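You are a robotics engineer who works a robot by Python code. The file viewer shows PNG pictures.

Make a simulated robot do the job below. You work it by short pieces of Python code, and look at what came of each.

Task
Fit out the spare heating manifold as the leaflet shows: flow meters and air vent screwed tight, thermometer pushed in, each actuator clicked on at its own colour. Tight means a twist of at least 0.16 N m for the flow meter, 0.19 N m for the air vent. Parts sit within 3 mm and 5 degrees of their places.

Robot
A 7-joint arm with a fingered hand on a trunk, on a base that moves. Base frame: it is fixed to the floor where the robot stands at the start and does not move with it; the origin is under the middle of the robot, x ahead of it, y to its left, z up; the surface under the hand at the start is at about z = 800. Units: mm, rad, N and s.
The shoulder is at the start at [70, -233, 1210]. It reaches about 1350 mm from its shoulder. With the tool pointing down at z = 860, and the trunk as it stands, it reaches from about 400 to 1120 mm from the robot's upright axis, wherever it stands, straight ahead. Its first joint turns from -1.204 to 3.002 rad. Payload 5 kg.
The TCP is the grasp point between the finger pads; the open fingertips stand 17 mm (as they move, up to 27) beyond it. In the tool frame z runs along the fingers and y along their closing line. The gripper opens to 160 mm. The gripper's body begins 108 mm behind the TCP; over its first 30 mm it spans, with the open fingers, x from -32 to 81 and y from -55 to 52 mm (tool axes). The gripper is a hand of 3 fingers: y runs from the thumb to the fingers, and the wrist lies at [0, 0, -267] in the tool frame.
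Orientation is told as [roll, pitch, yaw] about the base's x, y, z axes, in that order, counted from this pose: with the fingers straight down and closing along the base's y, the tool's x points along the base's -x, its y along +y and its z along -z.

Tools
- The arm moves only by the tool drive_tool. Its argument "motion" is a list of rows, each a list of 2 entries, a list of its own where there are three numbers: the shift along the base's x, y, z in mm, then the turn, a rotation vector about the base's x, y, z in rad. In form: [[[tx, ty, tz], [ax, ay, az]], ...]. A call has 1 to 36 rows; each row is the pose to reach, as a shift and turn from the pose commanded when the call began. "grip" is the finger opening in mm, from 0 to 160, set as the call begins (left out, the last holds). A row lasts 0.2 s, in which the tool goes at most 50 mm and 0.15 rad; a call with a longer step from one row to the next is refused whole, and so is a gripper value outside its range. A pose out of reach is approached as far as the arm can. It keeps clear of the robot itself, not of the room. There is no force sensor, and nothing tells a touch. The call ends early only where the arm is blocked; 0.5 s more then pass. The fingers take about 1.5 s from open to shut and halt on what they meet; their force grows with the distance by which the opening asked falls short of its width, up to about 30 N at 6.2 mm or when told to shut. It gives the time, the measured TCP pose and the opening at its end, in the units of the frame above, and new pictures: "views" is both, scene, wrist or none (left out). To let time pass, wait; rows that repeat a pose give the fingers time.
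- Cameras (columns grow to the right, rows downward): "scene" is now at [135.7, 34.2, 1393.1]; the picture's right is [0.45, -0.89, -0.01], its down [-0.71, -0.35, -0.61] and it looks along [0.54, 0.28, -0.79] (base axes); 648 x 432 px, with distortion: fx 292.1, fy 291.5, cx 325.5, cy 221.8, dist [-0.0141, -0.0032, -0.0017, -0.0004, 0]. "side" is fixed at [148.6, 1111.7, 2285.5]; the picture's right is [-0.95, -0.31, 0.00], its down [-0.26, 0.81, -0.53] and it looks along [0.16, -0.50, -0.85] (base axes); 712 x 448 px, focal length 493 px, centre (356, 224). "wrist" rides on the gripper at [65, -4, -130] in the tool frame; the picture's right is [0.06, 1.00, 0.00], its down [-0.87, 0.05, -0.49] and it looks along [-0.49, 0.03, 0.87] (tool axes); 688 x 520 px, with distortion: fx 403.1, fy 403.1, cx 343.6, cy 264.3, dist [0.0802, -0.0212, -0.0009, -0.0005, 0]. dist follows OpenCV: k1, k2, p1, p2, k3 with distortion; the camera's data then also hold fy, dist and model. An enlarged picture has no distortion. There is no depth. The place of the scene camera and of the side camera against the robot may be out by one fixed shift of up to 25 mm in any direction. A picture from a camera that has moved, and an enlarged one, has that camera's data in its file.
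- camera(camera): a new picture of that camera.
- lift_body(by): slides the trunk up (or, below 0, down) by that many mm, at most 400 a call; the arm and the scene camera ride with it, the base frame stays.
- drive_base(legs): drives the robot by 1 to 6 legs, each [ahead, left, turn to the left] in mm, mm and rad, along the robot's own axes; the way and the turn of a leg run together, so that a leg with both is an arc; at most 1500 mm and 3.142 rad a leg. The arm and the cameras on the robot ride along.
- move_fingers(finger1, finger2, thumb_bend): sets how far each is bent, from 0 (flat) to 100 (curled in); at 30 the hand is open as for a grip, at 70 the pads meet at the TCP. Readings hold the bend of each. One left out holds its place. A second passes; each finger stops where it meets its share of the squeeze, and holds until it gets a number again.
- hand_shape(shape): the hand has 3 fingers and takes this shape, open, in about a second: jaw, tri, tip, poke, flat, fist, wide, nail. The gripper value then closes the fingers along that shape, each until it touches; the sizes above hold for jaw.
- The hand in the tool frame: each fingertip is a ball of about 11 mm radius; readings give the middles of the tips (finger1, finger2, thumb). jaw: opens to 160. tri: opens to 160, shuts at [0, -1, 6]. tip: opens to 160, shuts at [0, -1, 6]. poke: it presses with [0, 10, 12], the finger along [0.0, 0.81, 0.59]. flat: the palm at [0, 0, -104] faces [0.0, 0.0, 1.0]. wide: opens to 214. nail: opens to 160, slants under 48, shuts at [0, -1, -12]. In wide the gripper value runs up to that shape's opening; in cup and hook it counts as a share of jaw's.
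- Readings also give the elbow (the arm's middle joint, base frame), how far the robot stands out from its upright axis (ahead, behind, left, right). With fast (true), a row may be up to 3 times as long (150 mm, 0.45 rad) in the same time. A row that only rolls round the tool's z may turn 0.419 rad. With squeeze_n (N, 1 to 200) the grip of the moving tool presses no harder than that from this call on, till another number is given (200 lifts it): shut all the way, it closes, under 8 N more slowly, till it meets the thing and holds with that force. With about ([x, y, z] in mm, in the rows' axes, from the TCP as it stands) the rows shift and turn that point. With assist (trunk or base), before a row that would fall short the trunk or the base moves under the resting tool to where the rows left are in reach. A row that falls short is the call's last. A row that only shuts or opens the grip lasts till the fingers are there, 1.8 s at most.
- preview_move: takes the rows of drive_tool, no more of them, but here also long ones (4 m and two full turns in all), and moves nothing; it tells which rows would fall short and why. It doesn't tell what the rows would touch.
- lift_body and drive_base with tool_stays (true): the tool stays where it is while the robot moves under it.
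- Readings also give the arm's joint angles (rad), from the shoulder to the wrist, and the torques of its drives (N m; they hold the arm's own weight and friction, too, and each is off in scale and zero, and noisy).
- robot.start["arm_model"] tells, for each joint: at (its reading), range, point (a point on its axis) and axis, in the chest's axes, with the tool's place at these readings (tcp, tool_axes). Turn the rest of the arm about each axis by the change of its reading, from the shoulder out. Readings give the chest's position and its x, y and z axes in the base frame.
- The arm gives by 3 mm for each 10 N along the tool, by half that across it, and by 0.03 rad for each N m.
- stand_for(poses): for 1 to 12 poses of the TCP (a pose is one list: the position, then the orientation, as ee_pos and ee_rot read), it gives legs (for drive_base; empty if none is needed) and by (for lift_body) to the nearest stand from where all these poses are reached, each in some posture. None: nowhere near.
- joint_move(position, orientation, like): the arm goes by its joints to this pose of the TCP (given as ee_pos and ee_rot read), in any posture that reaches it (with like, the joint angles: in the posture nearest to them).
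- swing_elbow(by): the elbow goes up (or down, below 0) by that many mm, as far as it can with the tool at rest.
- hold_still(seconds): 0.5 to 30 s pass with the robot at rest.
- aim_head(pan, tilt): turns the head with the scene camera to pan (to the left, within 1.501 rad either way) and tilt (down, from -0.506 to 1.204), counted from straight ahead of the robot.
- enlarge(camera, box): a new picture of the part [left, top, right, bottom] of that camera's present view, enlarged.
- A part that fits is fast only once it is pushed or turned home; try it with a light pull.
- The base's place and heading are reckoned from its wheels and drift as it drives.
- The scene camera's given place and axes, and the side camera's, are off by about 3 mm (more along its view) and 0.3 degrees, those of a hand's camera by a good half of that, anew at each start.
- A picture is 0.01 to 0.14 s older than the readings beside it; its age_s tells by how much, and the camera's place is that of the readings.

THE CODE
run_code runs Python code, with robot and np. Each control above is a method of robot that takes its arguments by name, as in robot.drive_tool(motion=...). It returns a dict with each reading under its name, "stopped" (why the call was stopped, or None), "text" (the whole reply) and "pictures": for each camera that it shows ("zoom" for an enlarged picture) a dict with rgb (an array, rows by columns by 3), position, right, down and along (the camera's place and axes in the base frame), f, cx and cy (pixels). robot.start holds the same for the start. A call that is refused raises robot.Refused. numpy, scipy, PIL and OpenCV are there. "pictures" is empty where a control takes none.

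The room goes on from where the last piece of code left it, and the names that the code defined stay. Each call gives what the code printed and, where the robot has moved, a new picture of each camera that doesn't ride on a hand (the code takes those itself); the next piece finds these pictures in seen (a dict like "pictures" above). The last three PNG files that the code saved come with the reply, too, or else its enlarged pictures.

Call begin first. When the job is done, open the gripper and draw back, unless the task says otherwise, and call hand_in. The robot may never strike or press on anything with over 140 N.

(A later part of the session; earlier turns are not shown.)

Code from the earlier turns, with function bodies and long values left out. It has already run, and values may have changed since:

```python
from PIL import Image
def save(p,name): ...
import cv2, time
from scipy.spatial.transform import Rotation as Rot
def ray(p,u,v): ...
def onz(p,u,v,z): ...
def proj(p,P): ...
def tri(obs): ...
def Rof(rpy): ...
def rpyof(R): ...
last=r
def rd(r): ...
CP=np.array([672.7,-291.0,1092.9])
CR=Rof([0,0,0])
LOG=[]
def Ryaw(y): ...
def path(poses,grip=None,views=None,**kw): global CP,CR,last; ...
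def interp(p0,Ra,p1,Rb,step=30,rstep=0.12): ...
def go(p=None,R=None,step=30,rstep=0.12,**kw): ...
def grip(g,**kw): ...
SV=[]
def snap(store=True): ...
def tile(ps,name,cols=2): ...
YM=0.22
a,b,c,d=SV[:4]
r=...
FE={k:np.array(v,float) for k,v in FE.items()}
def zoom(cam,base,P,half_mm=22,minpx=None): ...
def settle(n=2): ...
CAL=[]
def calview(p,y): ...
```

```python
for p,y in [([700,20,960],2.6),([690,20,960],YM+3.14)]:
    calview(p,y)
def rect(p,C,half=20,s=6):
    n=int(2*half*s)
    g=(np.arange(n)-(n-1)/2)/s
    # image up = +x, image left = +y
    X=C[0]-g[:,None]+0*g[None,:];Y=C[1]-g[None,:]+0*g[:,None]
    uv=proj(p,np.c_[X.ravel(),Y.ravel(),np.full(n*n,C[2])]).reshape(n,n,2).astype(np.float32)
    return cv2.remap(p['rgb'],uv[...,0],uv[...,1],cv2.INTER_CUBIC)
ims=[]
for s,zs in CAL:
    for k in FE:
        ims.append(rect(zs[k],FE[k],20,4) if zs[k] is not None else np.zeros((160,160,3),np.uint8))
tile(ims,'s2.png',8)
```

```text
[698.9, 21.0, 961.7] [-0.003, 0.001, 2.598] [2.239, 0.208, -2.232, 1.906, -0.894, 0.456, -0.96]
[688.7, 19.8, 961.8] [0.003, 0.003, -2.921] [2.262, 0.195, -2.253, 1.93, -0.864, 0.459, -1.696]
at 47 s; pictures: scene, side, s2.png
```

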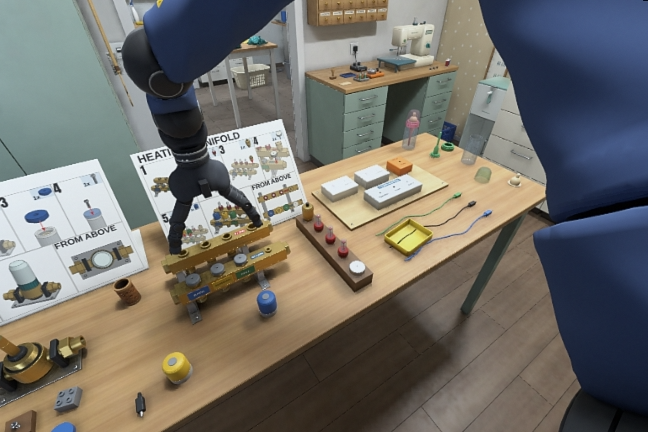

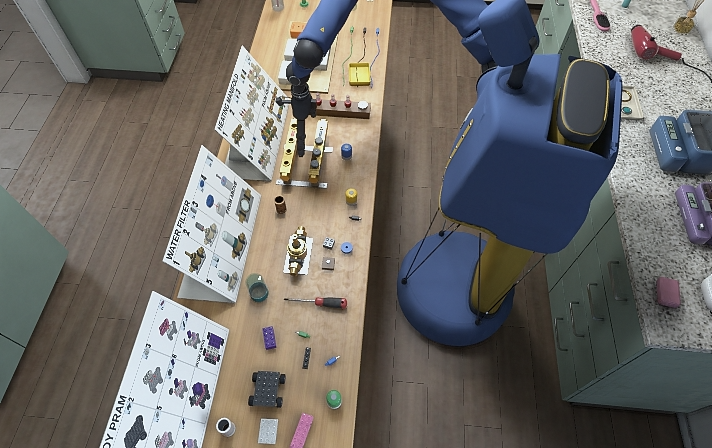

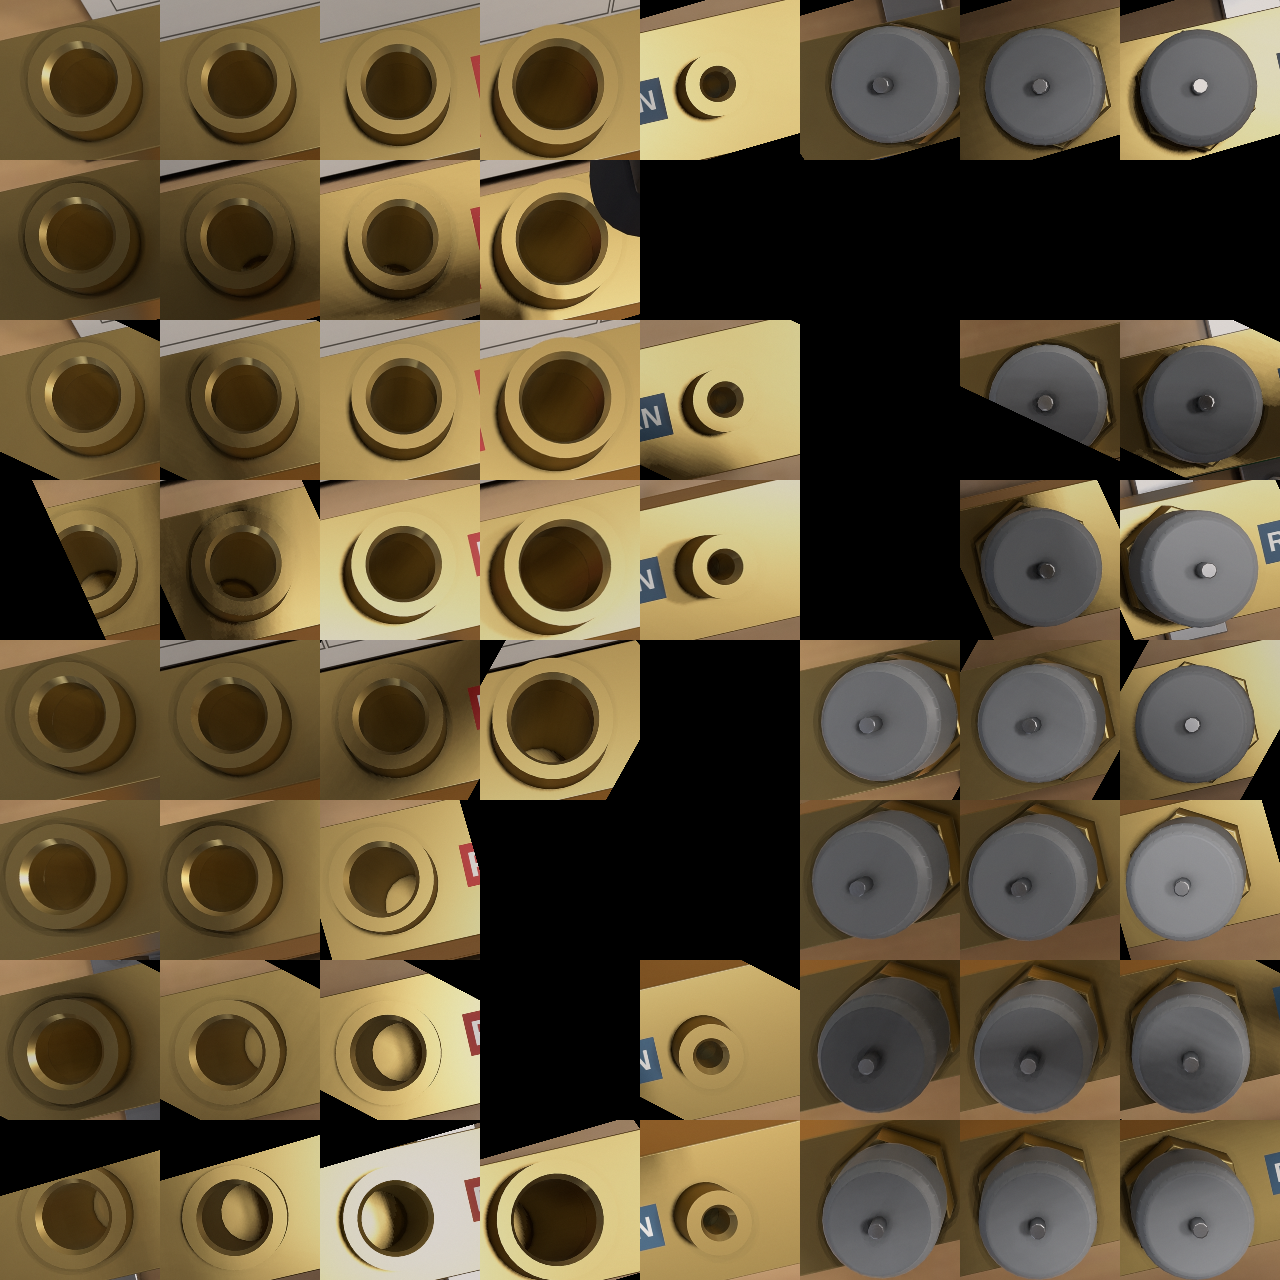

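```python
from scipy import ndimage as ndi
from scipy.optimize import least_squares, minimize
def fitcirc(p,C,rad,search=6,s=10,rtol=0.06,arc=None):
    half=rad+search+3
    im=rect(p,C,half,s).astype(np.float32)
    valid=ndi.binary_erosion(im.sum(2)>0,iterations=6)
    L=np.log(im+12)
    gy=np.stack([ndi.gaussian_filter(L[...,c],1.2,order=(1,0)) for c in range(3)],-1)*valid[...,None]
    gx=np.stack([ndi.gaussian_filter(L[...,c],1.2,order=(0,1)) for c in range(3)],-1)*valid[...,None]
    n=im.shape[0];c0=(n-1)/2
    th=np.linspace(0,2*np.pi,120,endpoint=False) if arc is None else arc
    def sc(cx,cy,r,order=1):
        x=cx+r*np.cos(th);y=cy+r*np.sin(th)
        g=0
        for c in range(3):
            g=g+np.abs(ndi.map_coordinates(gx[...,c],[y,x],order=order)*np.cos(th)+ndi.map_coordinates(gy[...,c],[y,x],order=order)*np.sin(th))
        return np.sqrt(g).mean()
    best=(-1,)
    gs=np.arange(-search*s,search*s+1,2)
    CX,CY=np.meshgrid(gs,gs)
    for r_ in rad*s*np.array([1-rtol/2,1,1+rtol/2]):
        xi=np.round(c0+CX[...,None]+r_*np.cos(th)).astype(int);yi=np.round(c0+CY[...,None]+r_*np.sin(th)).astype(int)
        g=np.abs(gx[yi,xi]*np.cos(th)[:,None]+gy[yi,xi]*np.sin(th)[:,None]).sum(-1)
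        S=np.sqrt(g).mean(-1);i=np.unravel_index(S.argmax(),S.shape)
        if S[i]>best[0]: best=(S[i],c0+CX[i],c0+CY[i],r_)
    o=minimize(lambda x:-sc(*x),best[1:],method='Nelder-Mead',options=dict(xatol=0.02,fatol=1e-6,initial_simplex=np.array(best[1:])+np.vstack([np.zeros(3),np.eye(3)])))
    cx,cy,r_=o.x
    P=np.array([C[0]-(cy-c0)/s,C[1]-(cx-c0)/s,C[2]])
    vis=im.astype(np.uint8).copy()
    cv2.circle(vis,(int(cx*16),int(cy*16)),int(r_*16),(0,255,0),1,cv2.LINE_AA,4)
    return P,r_/s,-o.fun,cv2.resize(vis,(160,160),interpolation=cv2.INTER_AREA)
RAD={'f1':9.5,'f2':9.5,'f3':9.5,'fv':11.5,'th':4.5,'v1':1.8,'v2':1.8,'v3':1.8}
OB=[];ims=[]
for i,(s,zs) in enumerate(CAL):
    row=[]
    for k in FE:
        if zs[k] is None: ims.append(np.zeros((160,160,3),np.uint8));continue
        P,rr,q,vis=fitcirc(zs[k],FE[k],RAD[k]);ims.append(vis)
        OB.append((i,k,proj(zs[k],P)[0],rr));row.append((k,round(rr,2)))
    print(row)
tile(ims,'s3.png',8)
```

```text
[('f1', np.float64(9.54)), ('f2', np.float64(9.52)), ('f3', np.float64(9.51)), ('fv', np.float64(11.49)), ('th', np.float64(4.52)), ('v1', np.float64(1.82)), ('v2', np.float64(1.83)), ('v3', np.float64(1.73))]
[('f1', np.float64(9.29)), ('f2', np.float64(9.25)), ('f3', np.float64(9.6)), ('fv', np.float64(11.58))]
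[('f1', np.float64(9.58)), ('f2', np.float64(9.58)), ('f3', np.float64(9.55)), ('fv', np.float64(11.56)), ('th', np.float64(4.54)), ('v2', np.float64(1.96)), ('v3', np.float64(1.88))]
[('f1', np.float64(9.54)), ('f2', np.float64(9.55)), ('f3', np.float64(9.53)), ('fv', np.float64(11.53)), ('th', np.float64(4.54)), ('v2', np.float64(1.73)), ('v3', np.float64(1.75))]
[('f1', np.float64(9.62)), ('f2', np.float64(9.62)), ('f3', np.float64(9.62)), ('fv', np.float64(11.59)), ('v1', np.float64(1.88)), ('v2', np.float64(1.8)), ('v3', np.float64(1.76))]
[('f1', np.float64(9.63)), ('f2', np.float64(9.62)), ('f3', np.float64(9.58)), ('v1', np.float64(1.85)), ('v2', np.float64(1.82)), ('v3', np.float64(1.85))]
[('f1', np.float64(9.37)), ('f2', np.float64(9.59)), ('f3', np.float64(9.56)), ('th', np.float64(4.58)), ('v1', np.float64(1.66)), ('v2', np.float64(1.88)), ('v3', np.float64(1.96))]
[('f1', np.float64(9.59)), ('f2', np.float64(9.58)), ('f3', np.float64(9.56)), ('fv', np.float64(11.57)), ('th', np.float64(4.59)), ('v1', np.float64(1.97)), ('v2', np.float64(1.85)), ('v3', np.float64(1.9))]
at 47 s; pictures: s3.png
```

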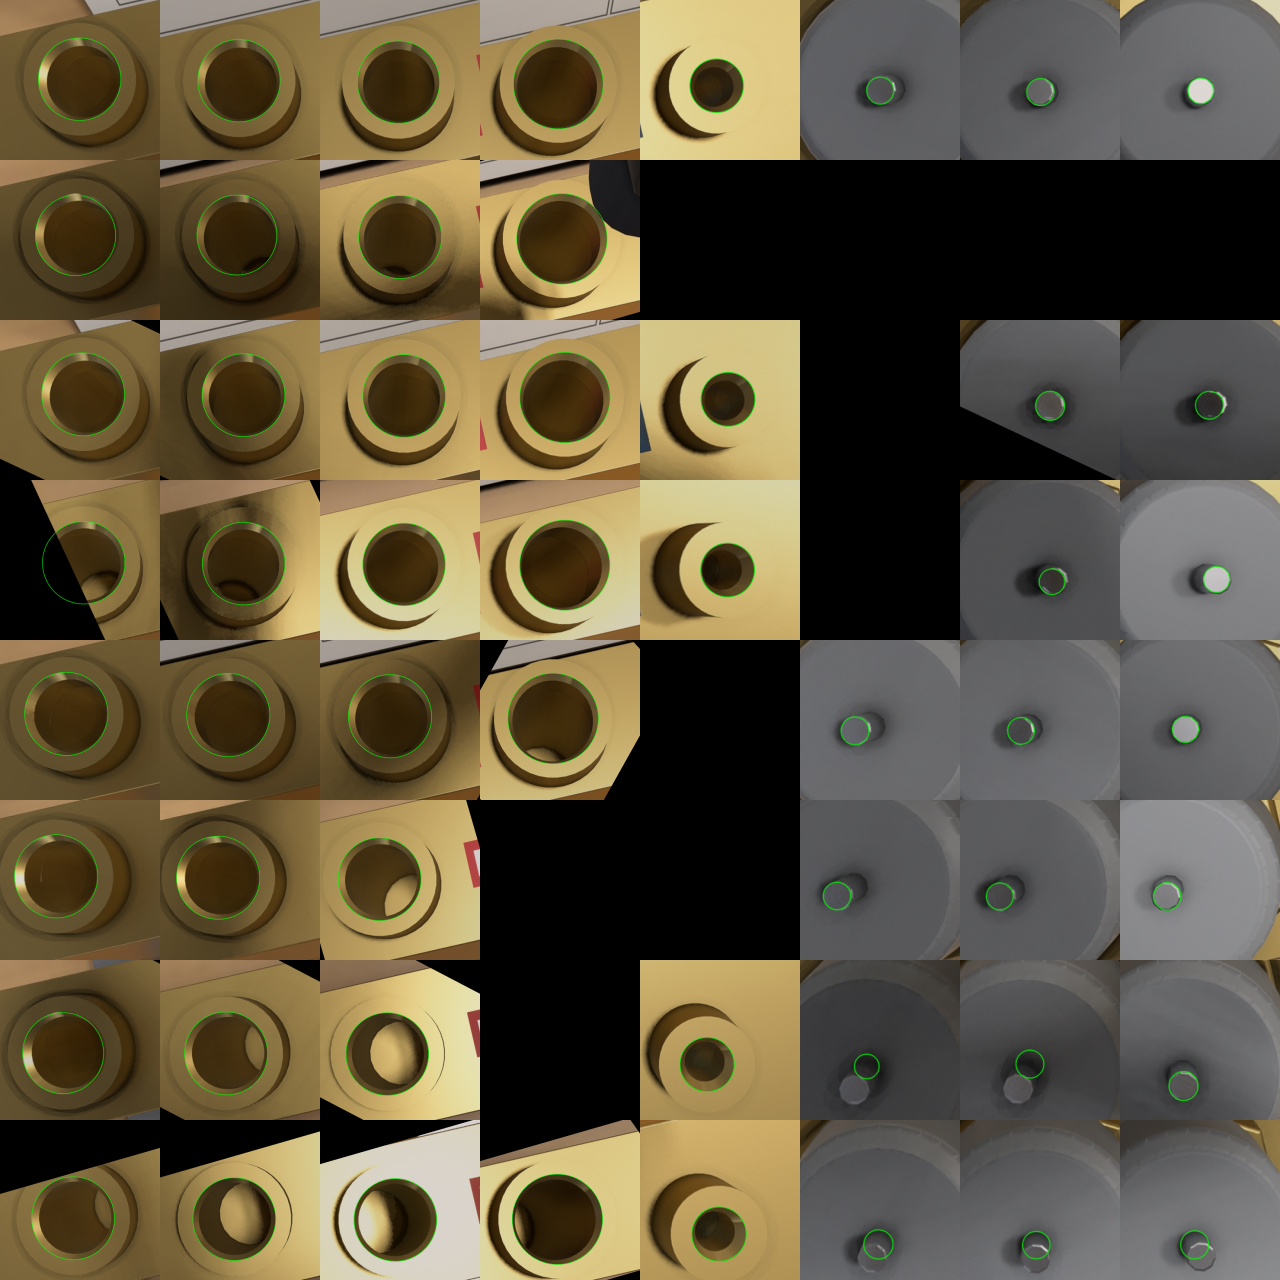

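```python
bad={(6,'v1'),(6,'v2'),(7,'v1'),(7,'v2'),(7,'v3'),(1,'f1'),(1,'f2'),(6,'f1')}
OB2=[o for o in OB if (o[0],o[1]) not in bad]
def corr(p,x):
    A=np.c_[p['right'],p['down'],p['along']]
    q=dict(p);q['position']=p['position']+A@x[:3]
    B=A@Rot.from_rotvec(x[3:6]).as_matrix()
    q['right'],q['down'],q['along']=B.T
    return q
keys=list(FE)
def res(x,pv=True):
    out=[]
    for i,k,uv,rr in OB2:
        p=corr(CAL[i][1][k],x[:6]); j=keys.index(k);P=x[6+3*j:9+3*j]
        dv=x[30+3*i:33+3*i]
        d=(P-p['position'])@p['along']
        out+=list((proj(p,P+dv)[0]-uv)*d/p['f']/0.1)
    out+=list(x[:3]/2)+list(x[3:6]/0.003)+list(x[30:]/0.3)
    return np.array(out)
x0=np.r_[np.zeros(6),np.concatenate([FE[k] for k in keys]),np.zeros(3*len(CAL))]
o=least_squares(res,x0,loss='soft_l1',x_scale=np.r_[1,1,1,.003,.003,.003,np.ones(len(x0)-6)])
XC=o.x[:6];print(XC[:3],XC[3:]*1000)
FE2={k:o.x[6+3*j:9+3*j] for j,k in enumerate(keys)}
for k in keys: print(k,FE2[k])
print(o.x[30:].reshape(-1,3))
rr=res(o.x)[:2*len(OB2)]*0.1;print(rr.std(),abs(rr).max())
print([np.linalg.norm(FE2[a]-FE2[b]) for a,b in [('f1','f2'),('f2','f3'),('f3','fv'),('v1','v2'),('v2','v3'),('fv','th')]])
d=FE2['f1']-FE2['fv'];print(np.arctan2(-d[0],d[1]))
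for s,zs in CAL:
    print(s['ee_R'].T@(s['position']-s['ee_pos']), (s['ee_R'].T@s['along'])*1000,(s['ee_R'].T@s['right'])*1000)
```

```text
[ 1.06 -0.4  -0.3 ] [ 3.9   0.26 -0.68]
f1 [729.84 115.28 889.86]
f2 [741.89  62.64 889.88]
f3 [753.97  10.   889.81]
fv [769.42 -57.08 889.62]
th [669.82 -79.94 889.59]
v1 [630.16  93.1  901.9 ]
v2 [642.32  39.91 902.31]
v3 [654.4  -12.81 902.44]
[[-1.05 -0.03 -1.54]
 [-0.07 -0.09  0.01]
 [ 0.56 -0.2  -0.35]
 [ 0.5   0.95 -0.6 ]
 [-0.14 -0.27  0.38]
 [ 1.33  1.16  0.08]
 [-0.06 -0.09  0.28]
 [-0.63 -0.    0.44]]
0.06345226188843914 0.27899838312248776
[np.float64(53.99830853194126), np.float64(54.01037142454334), np.float64(68.84082719292802), np.float64(54.569875556902176), np.float64(54.086045326090044), np.float64(102.1957817145005)]
0.22572269361892597
[  66.11   -3.49 -128.16] [-491.68   30.15  870.26] [ 61.6  998.05   0.23]
[  65.09   -4.51 -130.53] [-490.64   31.21  870.85] [ 62.21 998.08  -0.73]
[  63.82   -4.46 -128.98] [-488.33   31.74  872.13] [ 64.53 997.92  -0.17]
[  65.34   -5.29 -130.04] [-489.94   30.43  871.24] [ 61.71 998.12  -0.13]
[  65.25   -3.8  -131.55] [-490.58   28.33  870.9 ] [ 59.35 998.19   0.87]
[  63.86   -4.81 -131.36] [-491.07   29.05  870.57] [ 60.92 998.13   1.06]
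[  64.79   -3.01 -129.93] [-491.6    29.5   870.32] [ 61.83 998.09   1.17]
[  63.96   -4.31 -130.02] [-492.85   29.19  869.72] [ 59.73 998.26   0.37]
at 47 s; pictures: none, as the robot has not moved
```

```python
allp=[c[0] for c in CAL]+SV[:4]
T0=np.mean([s['ee_R'].T@(s['position']-s['ee_pos']) for s in allp],0)
A0=Rot.from_matrix([s['ee_R'].T@np.c_[s['right'],s['down'],s['along']] for s in allp]).mean().as_matrix()
print(T0,A0)
def mount(p,x,w=1.0,dv=np.zeros(6)):
    q=dict(p)
    A=p['ee_R']@A0; pos=p['ee_pos']+p['ee_R']@T0
    Ar=np.c_[p['right'],p['down'],p['along']]
    rv=Rot.from_matrix(Ar@A.T).as_rotvec()
    A=Rot.from_rotvec(rv*(1-w)+dv[3:]).as_matrix()@A; pos=w*pos+(1-w)*p['position']+dv[:3]
    q['position']=pos+A@x[:3]
    q['right'],q['down'],q['along']=(A@Rot.from_rotvec(x[3:6]).as_matrix()).T
    return q
for w in [1.0,0.8,0.5]:
    def res(x):
        out=[]
        for i,k,uv,rr in OB2:
            dv=x[30+6*i:36+6*i]
            p=mount(CAL[i][1][k],x[:6],w,dv); j=keys.index(k);P=x[6+3*j:9+3*j]
            d=(P-p['position'])@p['along']
            out+=list((proj(p,P)[0]-uv)*d/p['f']/0.06)
        out+=list(x[:3]/2)+list(x[3:6]/0.003)+list((x[30:].reshape(-1,6)/[.3,.3,.3,.0015,.0015,.0015]).ravel())
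        return np.array(out)
    x0=np.r_[np.zeros(6),np.concatenate([FE2[k] for k in keys]),np.zeros(6*len(CAL))]
    o=least_squares(res,x0,loss='soft_l1',x_scale=np.r_[1,1,1,.003,.003,.003,np.ones(24),np.tile([1,1,1,.003,.003,.003],len(CAL))])
    print('w',w,'cost',o.cost,o.x[:3],o.x[3:6]*1000)
    print(o.x[6:30].reshape(-1,3))
    print(o.x[30:].reshape(-1,6)*[1,1,1,1000,1000,1000])
    if w==1.0: o1=o
```

```text
[  65.     -4.17 -130.14] [[ 0.06 -0.87 -0.49]
 [ 1.    0.05  0.03]
 [ 0.   -0.49  0.87]]
w 1.0 cost 39.01502473980838 [ 1.22  0.03 -0.03] [ 2.55 -0.47  0.03]
[[730.16 114.98 891.05]
 [742.18  62.64 890.96]
 [754.18  10.25 890.94]
 [769.49 -56.47 890.88]
 [670.38 -79.25 890.68]
 [630.92  92.99 902.72]
 [643.05  40.11 902.78]
 [655.1  -12.46 903.29]]
[[ 0.08  0.37 -0.25  0.84 -0.04  0.36]
 [ 0.01 -0.01  0.15 -0.44 -0.43  0.07]
 [ 0.27  0.03 -0.7   1.24  1.57  2.37]
 [-1.21 -0.1   0.41 -0.49  0.41 -0.71]
 [-0.04 -0.07  0.88 -0.01 -1.05 -1.29]
 [ 0.02 -0.06  1.01  0.7   0.03  1.24]
 [-0.02 -0.22 -0.43 -1.4  -0.52  0.03]
 [ 0.04  0.17 -0.36 -0.09 -0.02 -1.68]]
w 0.8 cost 34.481496726149985 [ 1.23 -0.08 -0.1 ] [ 2.64 -0.29 -0.16]
[[730.09 115.09 890.72]
 [742.13  62.7  890.63]
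 [754.15  10.25 890.61]
 [769.48 -56.55 890.54]
 [670.26 -79.35 890.36]
 [630.75  93.03 902.46]
 [642.89  40.12 902.46]
 [654.96 -12.5  902.98]]
[[ 0.22  0.29 -0.03  0.72 -0.33  0.32]
 [ 0.02 -0.    0.07 -0.23 -0.28  0.12]
 [ 0.13  0.07 -0.56  1.06  1.54  1.8 ]
 [-1.06 -0.16  0.31 -0.69  0.47 -0.76]
 [-0.03 -0.02  0.46  0.13 -1.19 -0.9 ]
 [-0.08 -0.19  0.69  0.33  0.37  1.47]
 [-0.01 -0.12 -0.51 -0.98 -0.58 -0.18]
 [ 0.09  0.2  -0.47  0.08 -0.35 -1.37]]
w 0.5 cost 32.56862249020718 [ 1.17 -0.27 -0.18] [ 2.8  -0.01 -0.43]
[[730.02 115.19 890.34]
 [742.08  62.72 890.25]
 [754.14  10.19 890.21]
 [769.5  -56.71 890.13]
 [670.13 -79.54 889.98]
 [630.55  93.02 902.19]
 [642.7   40.09 902.12]
 [654.79 -12.61 902.61]]
[[ 0.47  0.18  0.43  0.51 -0.66  0.22]
 [ 0.05  0.01  0.01  0.01 -0.25  0.18]
 [-0.02  0.13 -0.24  0.76  1.42  0.94]
 [-0.75 -0.28  0.29 -1.03  0.52 -0.82]
 [ 0.02  0.06  0.02  0.2  -1.18 -0.34]
 [-0.25 -0.47  0.33 -0.07  0.94  1.78]
 [ 0.01 -0.02 -0.5  -0.56 -0.66 -0.46]
 [ 0.18  0.16 -0.51  0.16 -0.96 -0.88]]
at 47 s; pictures: none, as the robot has not moved
```

```python
XC=o.x[:6].copy()
FE2={k:o.x[6+3*j:9+3*j].copy() for j,k in enumerate(keys)}
YM=0.226
def cal(p): return mount(p,XC,0.5) if p is not None else None
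def est_pose(s):
    """average TCP estimate from the two readings"""
    A=np.c_[s['right'],s['down'],s['along']]
    R2=A@A0.T; R=Rot.from_matrix([R2,s['ee_R']]).mean().as_matrix()
    return 0.5*(s['ee_pos']+s['position']-R@T0),R
RK={'vt':[802,-225,880],'m1':[744,-238,875],'m2':[686,-252,875],'m3':[629,-265,875],'tm':[570,-278,855]}
RV=[]
def rview(p,y):
    go(p,y); r=settle(3); s=snap()
    zs={k:cal(zoom('wrist',s,P,40)) for k,P in RK.items()}
    RV.append((cal(s),zs)); print(r['ee_pos'],r['ee_rot'],r['joint angles'])
go([690,-50,1000],YM+1.57)
rview([660,-200,980],YM+1.57)
go([660,-230,1000],YM)
rview([600,-270,980],YM)
rview([700,-250,980],YM)
rview([700,-290,980],YM-1.57)
tile([c[0] for c in RV],'r1.png',2)
```

```text
[659.2, -200.9, 979.7] [0.002, 0.001, 1.797] [2.251, 0.648, -2.192, 2.1, -1.157, 0.367, -0.436]
[598.4, -269.8, 981.4] [0.004, 0.0, 0.225] [2.251, 0.845, -2.133, 2.239, -1.281, 0.323, 1.089]
[697.0, -248.6, 980.9] [0.0, 0.0, 0.226] [2.19, 0.723, -2.143, 2.002, -1.258, 0.351, 0.976]
[699.9, -289.5, 980.9] [0.003, 0.003, -1.341] [2.183, 0.791, -2.135, 1.99, -1.302, 0.333, 2.468]
at 63 s; pictures: scene, side, r1.png
```

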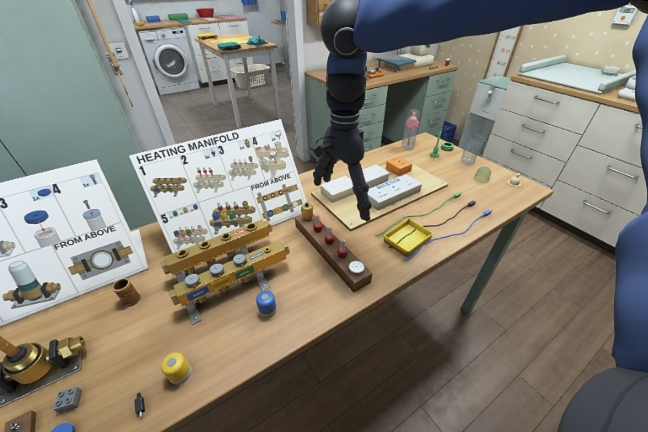

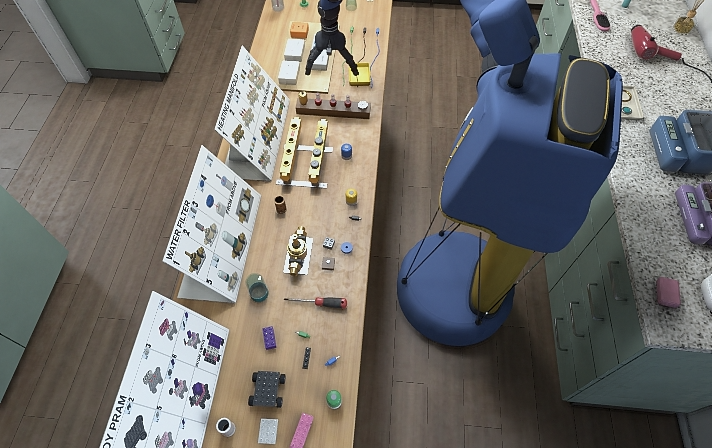

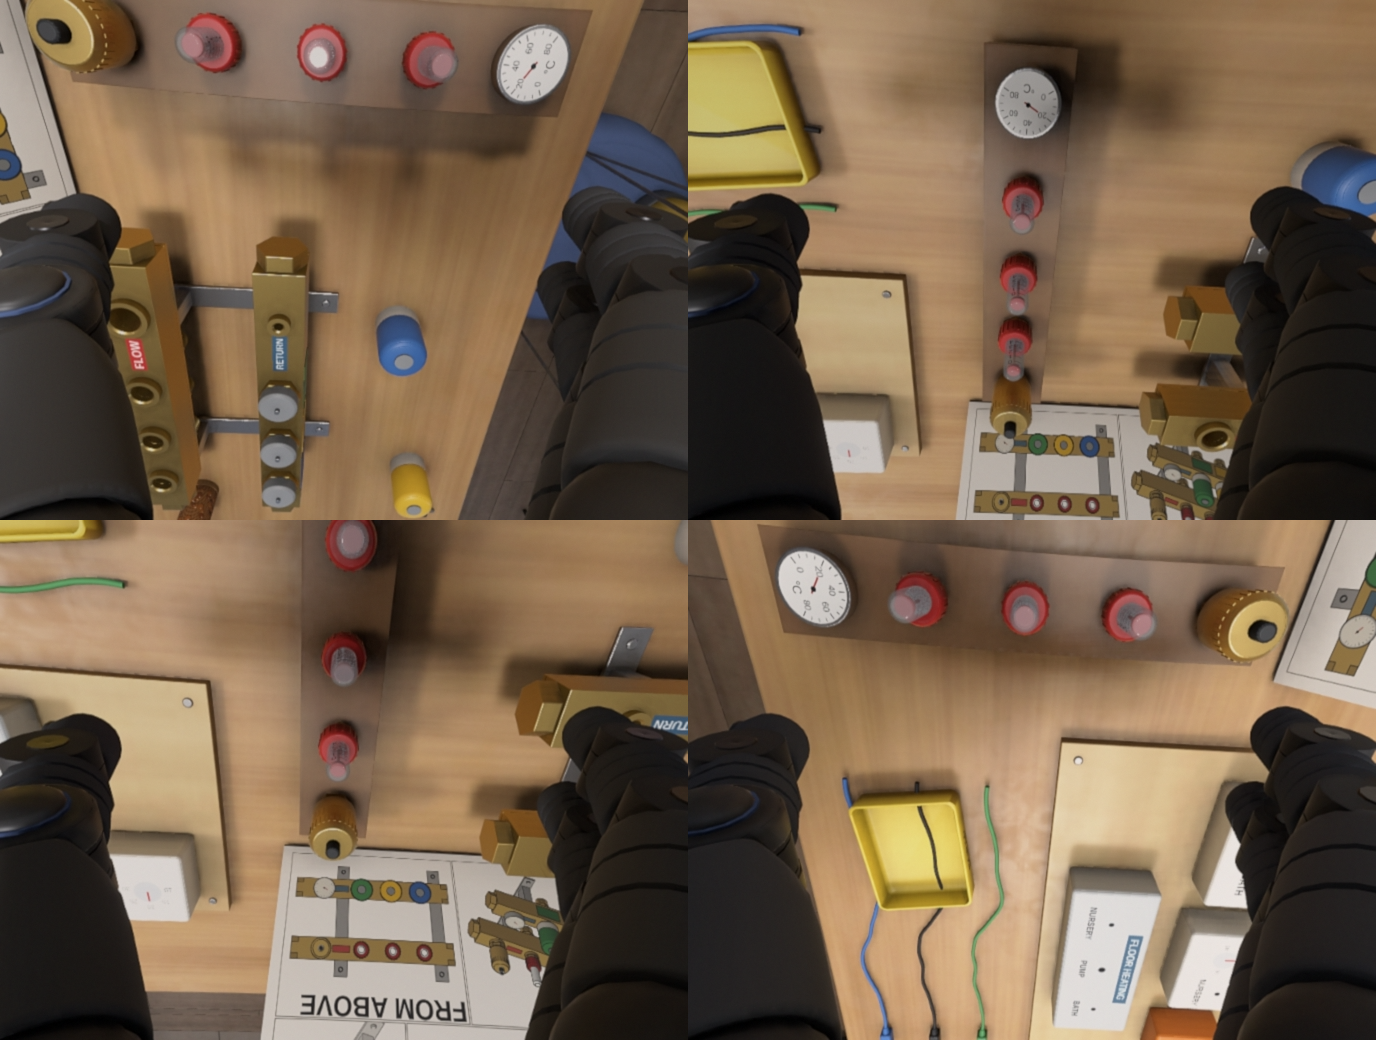

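```python
go([700,-330,1000],YM)
rview([715,-370,940],YM+1.57)
def vrect(p,C,w=30,z0=820,z1=915,s=5):
    """picture on the upright plane through C that faces the camera"""
    d=np.array(C[:2])-p['position'][:2];d/=np.linalg.norm(d);e=np.array([d[1],-d[0]])
    a=(np.arange(int(2*w*s))+.5)/s-w; z=z1-(np.arange(int((z1-z0)*s))+.5)/s
    A,Z=np.meshgrid(a,z)
    uv=proj(p,np.c_[C[0]+A.ravel()*e[0],C[1]+A.ravel()*e[1],Z.ravel()]).reshape(*A.shape,2).astype(np.float32)
    im=cv2.remap(p['rgb'],uv[...,0],uv[...,1],cv2.INTER_CUBIC)
    for zz in range(int(np.ceil(z0/10)*10),int(z1)+1,10):
        y=int((z1-zz)*s);cv2.line(im,(0,y),(10,y),(0,255,0),1);cv2.putText(im,str(zz),(11,y+4),0,0.35,(0,255,0))
    for aa in range(-int(w//5)*5,int(w)+1,5):
        x=int((aa+w)*s);cv2.line(im,(x,0),(x,14 if aa==0 else 7),(0,255,0),1);cv2.line(im,(x,im.shape[0]),(x,im.shape[0]-(14 if aa==0 else 7)),(0,255,0),1)
    return im
tile([RV[-1][0],RV[-1][1]['vt'],RV[-1][1]['m2'],RV[-1][1]['tm']],'r2.png',2)
ims=[]
for s,zs in RV:
    for k in RK:
        ims.append(rect(zs[k],RK[k],30,4) if zs[k] is not None else np.zeros((240,240,3),np.uint8))
tile(ims,'r3.png',5)
```

```text
[714.5, -368.5, 941.3] [0.003, -0.004, 1.791] [2.222, 0.846, -2.304, 1.929, -1.223, 0.312, -0.813]
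at 70 s; pictures: scene, side, r2.png, r3.png
```

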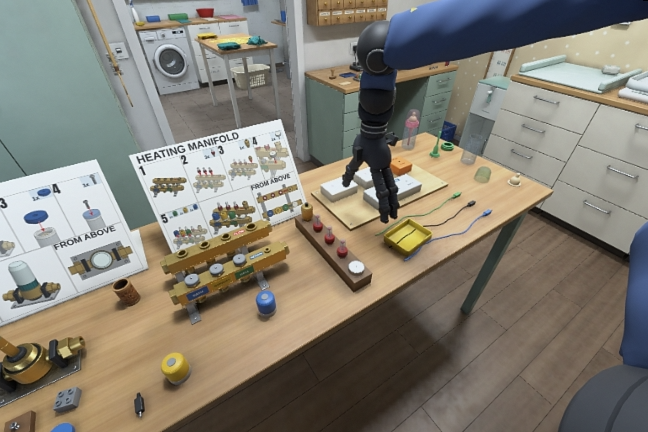

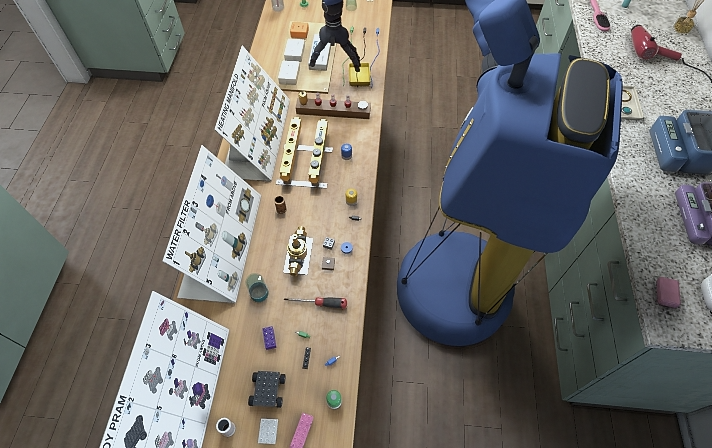

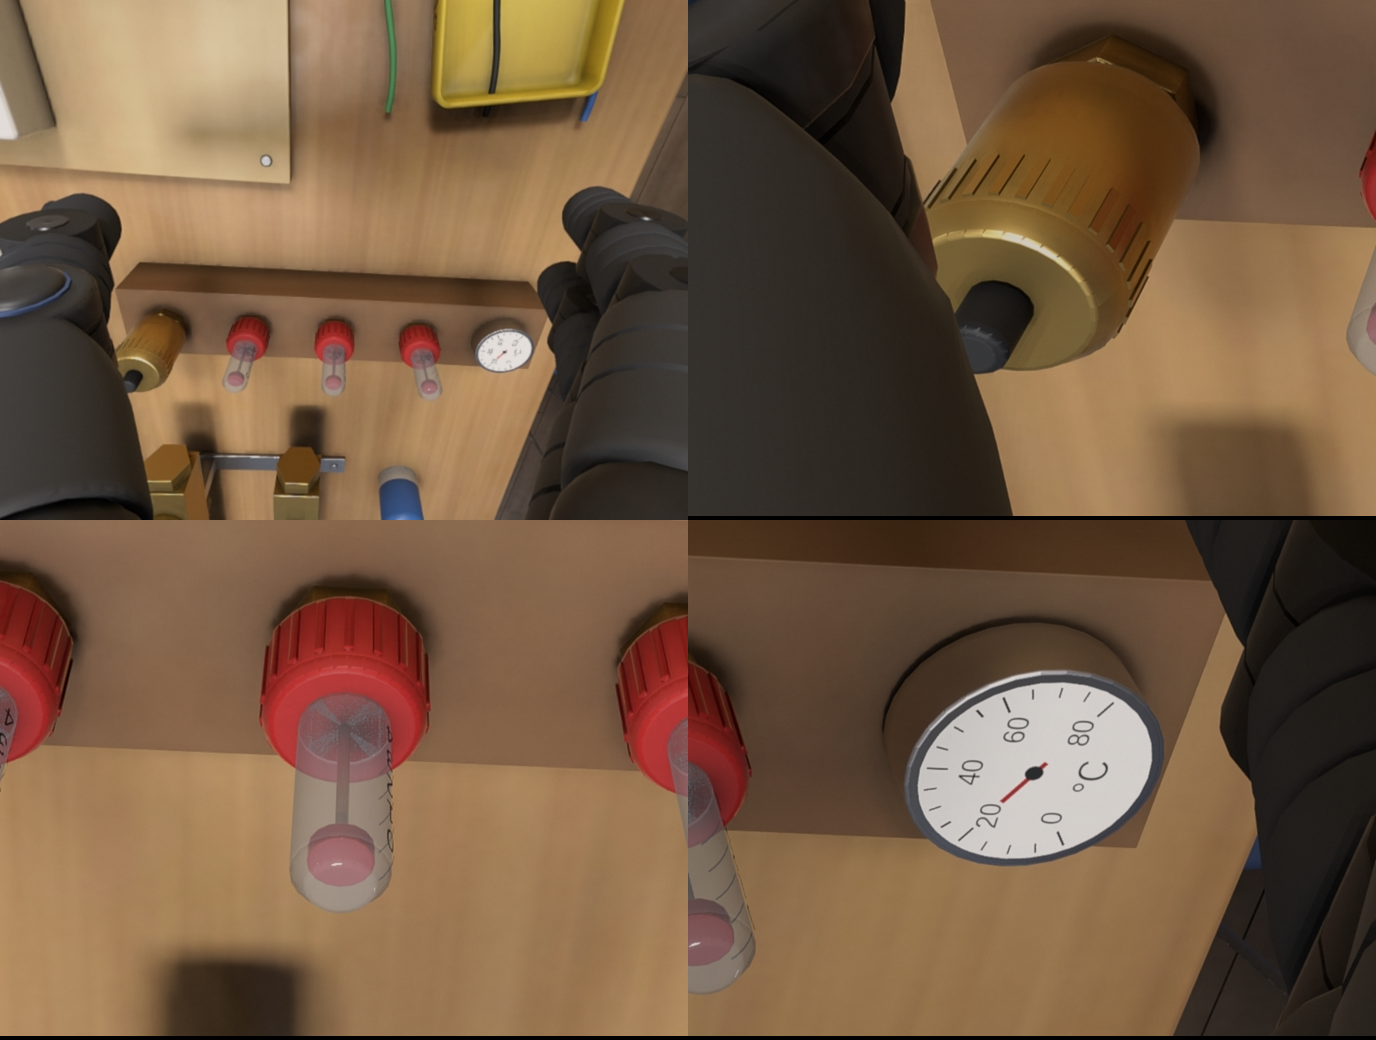

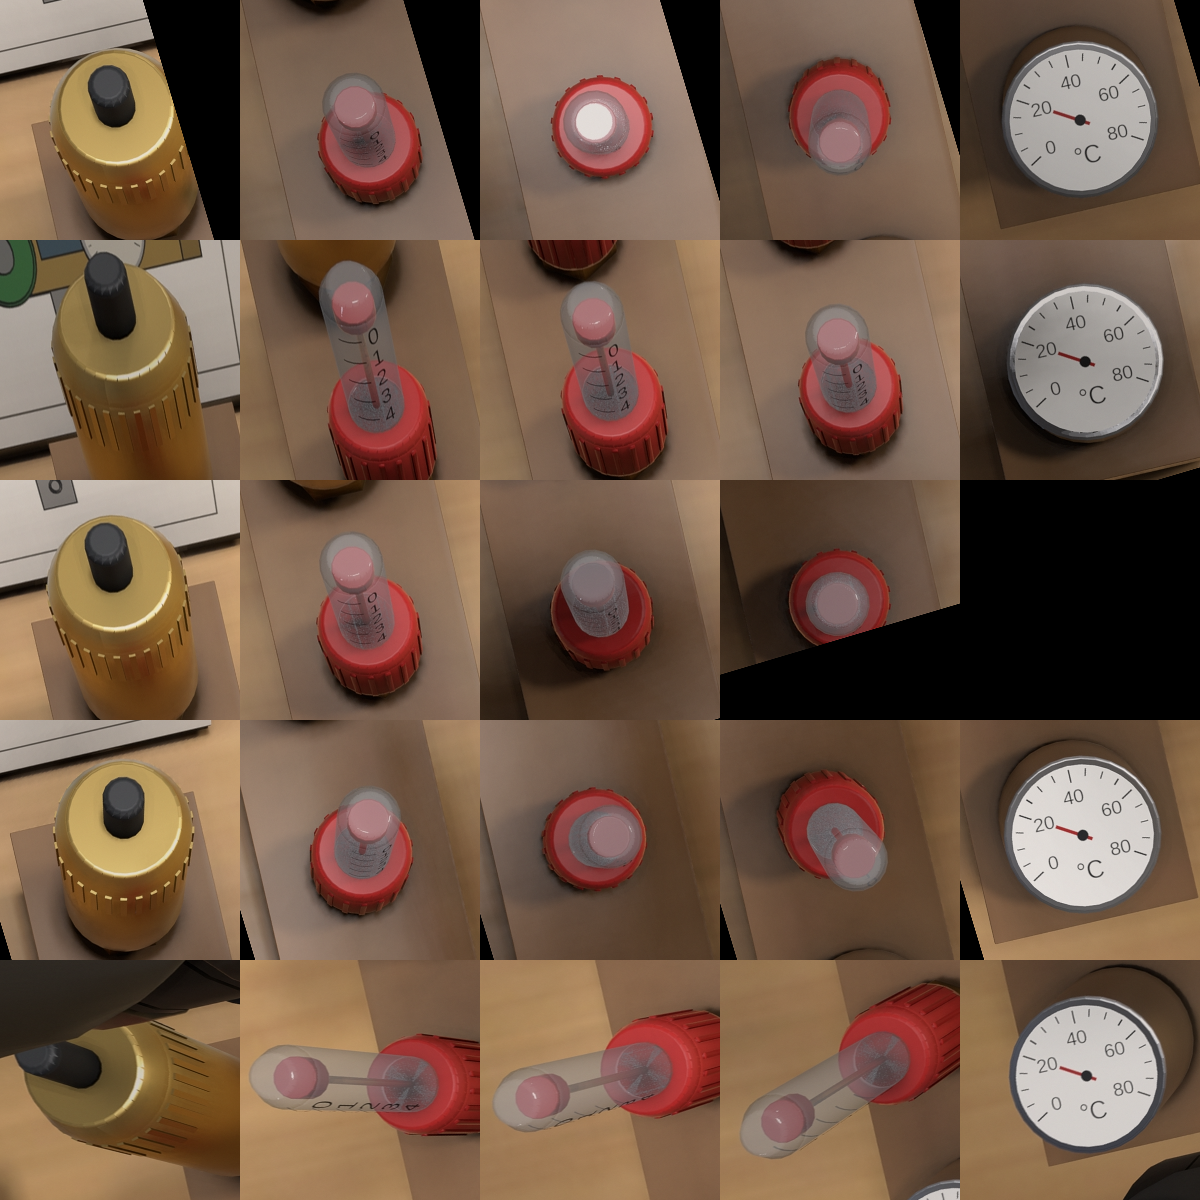

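```python
def unrect(p,C,u,v,half=30,s=4):
    c=(2*half*s-1)/2
    P=np.array([C[0]-(v-c)/s,C[1]-(u-c)/s,C[2]]);uv=proj(p,P)[0];return (p,uv[0],uv[1])
def T(k,col,pts): return tri([unrect(RV[i][1][k],RK[k],u-240*col,v-240*i) for i,(u,v) in pts.items()])
print('thermo hub',T('tm',4,{0:(1080,120),1:(1085,361),3:(1083,835),4:(1086,1076)}))
print('vent top',T('vt',0,{0:(107,81),1:(104,267),2:(105,540),3:(123,794),4:(33,1058)}))
print('vent body top',T('vt',0,{0:(116,110),1:(116,322),2:(117,574),3:(123,820),4:(85,1072)}))
print('m1 ind',T('m1',1,{0:(355,105),1:(352,300),2:(353,566),3:(369,820),4:(294,1077)}))
print('m2 ind',T('m2',2,{0:(594,121),1:(593,319),2:(592,579),3:(611,836),4:(535,1098)}))
print('m3 ind',T('m3',3,{0:(841,144),1:(838,338),2:(836,604),3:(856,860),4:(782,1121)}))
def redmask(im):
    im=im.astype(float);return (im[...,0]>2.1*im[...,1])&(im[...,0]>40)&(im[...,2]>0.8*im[...,1])
def hullpts(p,mask,P):
    mask=ndi.binary_opening(mask,iterations=1)
    mask2=ndi.binary_closing(mask,iterations=4)
    lab,n=ndi.label(mask2);u,v=proj(p,P)[0]
    best=None
    for j in range(1,n+1):
        yy,xx=np.nonzero(lab==j)
        if len(xx)<500: continue
        d=np.hypot(xx.mean()-u,yy.mean()-v)
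        if best is None or d<best[0]: best=(d,xx,yy)
    return cv2.convexHull(np.c_[best[1],best[2]].astype(np.float32))[:,0]
TH=np.linspace(0,2*np.pi,48,endpoint=False);DIRS=np.c_[np.cos(TH),np.sin(TH)]
def circ(c,r,ax=None):
    t=np.linspace(0,2*np.pi,90,endpoint=False)
    if ax is None: e1,e2=np.array([1.,0,0]),np.array([0,1.,0])
    else:
        e1=np.cross([0,1.,0],ax);e1/=np.linalg.norm(e1);e2=np.cross(ax,e1)
    return np.array(c)+r*(np.cos(t)[:,None]*e1+np.sin(t)[:,None]*e2)
MP={}
for k in ['m1','m2','m3']:
    obs=[]
    for i,(s,zs) in enumerate(RV):
        if zs[k] is None or (k=='m3' and i==2): continue
        P=np.array(RK[k])-[0,0,15]
        h=hullpts(zs[k],redmask(zs[k]['rgb']),P);obs.append((zs[k],(h@DIRS.T).max(0)+0.5,((P-zs[k]['position'])@zs[k]['along'])/zs[k]['f']))
    def res(x):
        pts=np.vstack([circ([x[0],x[1],x[3]],x[2]),circ([x[0],x[1],x[4]],x[2])])
        return np.concatenate([((proj(p,pts)@DIRS.T).max(0)-h)*sc for p,h,sc in obs])
    oo=least_squares(res,[RK[k][0],RK[k][1],13,848,865],loss='cauchy',f_scale=0.4)
    print(k,oo.x,np.median(abs(oo.fun)));MP[k]=oo.x
print('rack top corner',tri([(RV[1][0],985-688,43),(RV[0][0],591,9),(RV[3][0],784-688,633-520),(RV[4][0],546,310)]))
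```

```text
thermo hub (array([ 569.92, -278.86,  853.73]), [0.86, 0.49, 0.68, 0.12])
vent top (array([ 800.88, -225.89,  899.49]), [0.76, 0.84, 0.77, 1.24, 1.13])
vent body top (array([ 800.95, -226.04,  888.82]), [1.37, 0.5, 0.64, 1.04, 0.38])
m1 ind (array([ 743.65, -239.1 ,  891.34]), [0.98, 0.59, 0.78, 0.65, 0.11])
m2 ind (array([ 685.93, -252.19,  891.26]), [1.12, 1.0, 1.54, 0.95, 0.34])
m3 ind (array([ 627.67, -265.52,  891.26]), [1.09, 0.72, 1.36, 0.7, 0.33])
m1 [ 743.64 -239.09   13.23  856.89  859.79] 0.4523747476265404
m2 [ 685.83 -252.17   13.09  856.03  859.78] 0.5605981242059882
m3 [ 628.24 -265.72   12.33  849.6   861.4 ] 0.618611907146602
rack top corner (array([ 548.05, -311.8 ,  838.84]), [0.94, 0.3, 0.96, 1.67])
at 70 s; pictures: none, as the robot has not moved
```

```python
def overlay(p,circs,scale=1):
    im=p['rgb'].copy()
    if scale!=1: im=cv2.resize(im,None,fx=scale,fy=scale,interpolation=cv2.INTER_CUBIC)
    cols=[(0,255,0),(0,255,255),(255,255,0),(0,128,255),(255,0,255),(255,255,255)]
    for j,pts in enumerate(circs):
        uv=(proj(p,pts)+.5)*scale-.5
        cv2.polylines(im,[np.round(uv*16).astype(np.int32)],True,cols[j%6],1,cv2.LINE_AA,4)
    return im
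c=[685.9,-252.2];v=[800.9,-226.0];t=[569.9,-278.9]
tile([overlay(RV[4][1]['m2'],[circ(c+[845],12.5),circ(c+[863],12.5),circ(c+[898],6)]),overlay(RV[1][1]['m2'],[circ(c+[845],12.5),circ(c+[863],12.5),circ(c+[898],6)]),
 overlay(RV[4][1]['vt'],[circ(v+[850],16.5),circ(v+[884],16.5),circ(v+[889],13)]),overlay(RV[4][1]['tm'],[circ(t+[840],19.5),circ(t+[853.5],19.5)])],'r4.png')
```

```text
at 70 s; pictures: r4.png
```

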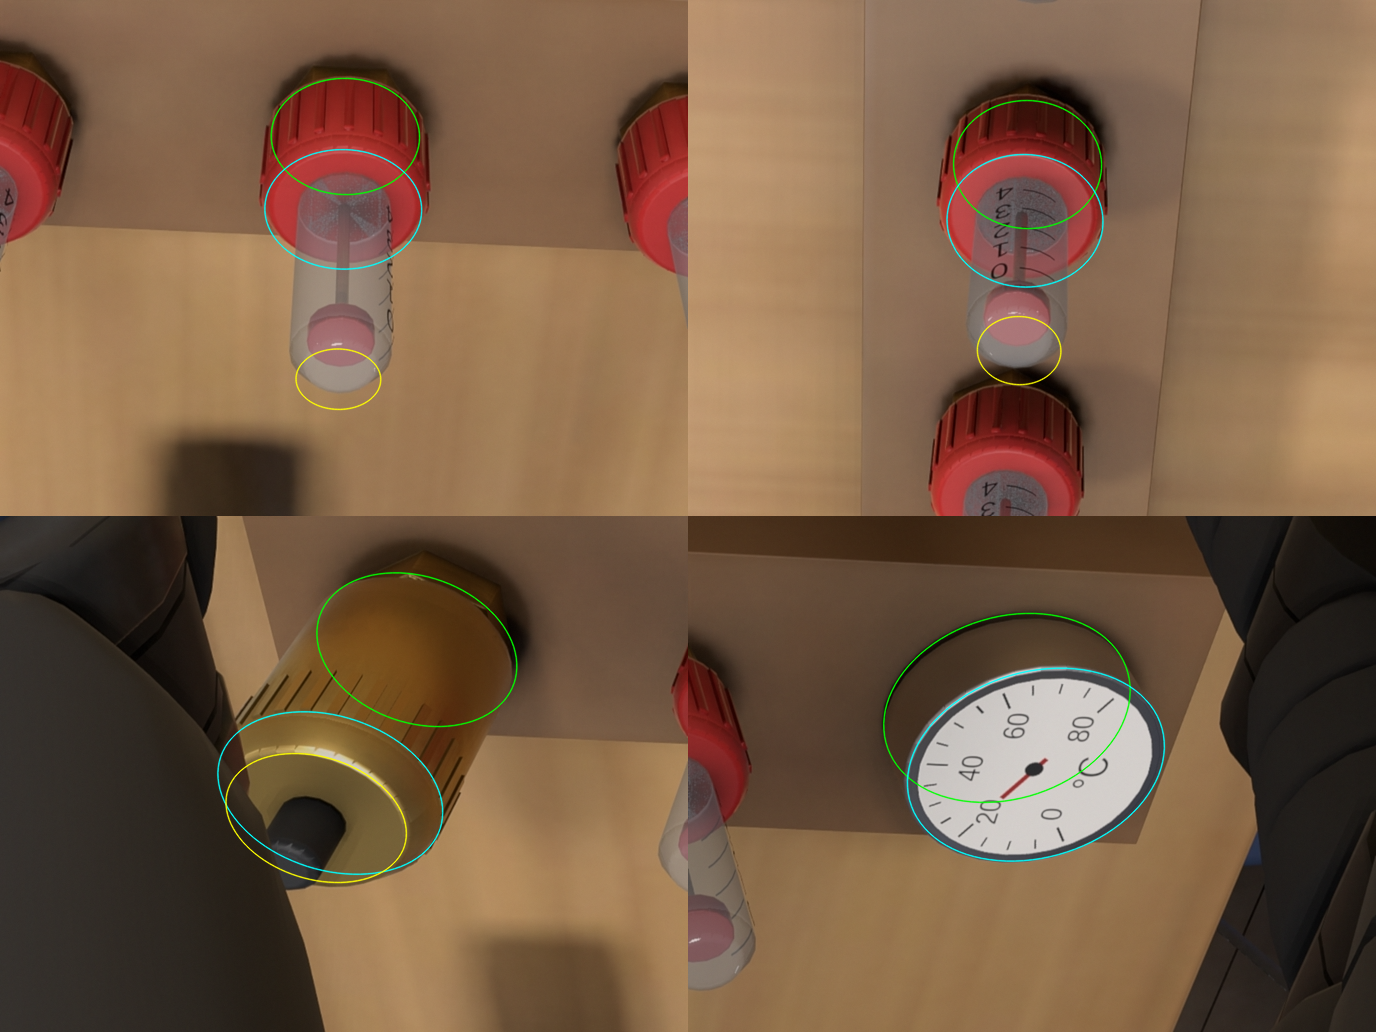

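```python
go([690,-300,1020],YM+0.5)
go([600,-200,1150],-0.47,grip=36); r=settle(4); rd(r)
r2=robot.aim_head(pan=-0.45,tilt=0.45)
sp=r2['pictures']['scene']
SOFF=np.array([-3,-10,-12.5])
def scal(p):
    q=dict(p);q['position']=p['position']+SOFF;return q
P=np.array(r['ee_pos']);R=Rof(r['ee_rot'])
z=scal(zoom('scene',scal(sp),P+[0,0,50],85))
def toolrect(p,P,R,x0,s=4):
    y=(np.arange(200*s)+.5)/s-100; zz=(np.arange(150*s)+.5)/s-120
    Y,Z=np.meshgrid(y,zz)
    pts=P+np.c_[np.full(Y.size,x0),Y.ravel(),Z.ravel()]@R.T
    uv=proj(p,pts).reshape(*Y.shape,2).astype(np.float32)
    im=cv2.remap(p['rgb'],uv[...,0],uv[...,1],cv2.INTER_CUBIC)
    im=(255*(im/255.)**0.6).astype(np.uint8)
    for a in range(-100,101,20):
        cv2.line(im,((a+100)*s,0),((a+100)*s,150*s),(0,255,0),1);cv2.putText(im,str(a),((a+100)*s+2,12),0,0.4,(255,0,0))
    for a in range(-120,31,20):
        cv2.line(im,(0,(a+120)*s),(200*s,(a+120)*s),(0,255,0),1);cv2.putText(im,str(a),(2,(a+120)*s-2),0,0.4,(255,0,0))
    return im
tile([toolrect(z,P,R,0),toolrect(z,P,R,15)],'h1.png',1)
```

```text
t 75.9 pos [599.3, -200.7, 1151.6] rot [0.001, 0.002, -0.472] gap 36.3 stopped None
  tips [[14.8, 28.1, 6.8], [-15.5, 28.4, 6.0], [-0.1, -30.2, 5.1]] bend [61.0, 61.0, 61.0] q [2.531, 0.67, -2.129, 2.143, -1.267, 0.651, 1.834] tau [25.74, -15.88, 21.64, -8.78, -0.36, -0.44, 0.48]
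at 77 s; pictures: scene, side, h1.png
```

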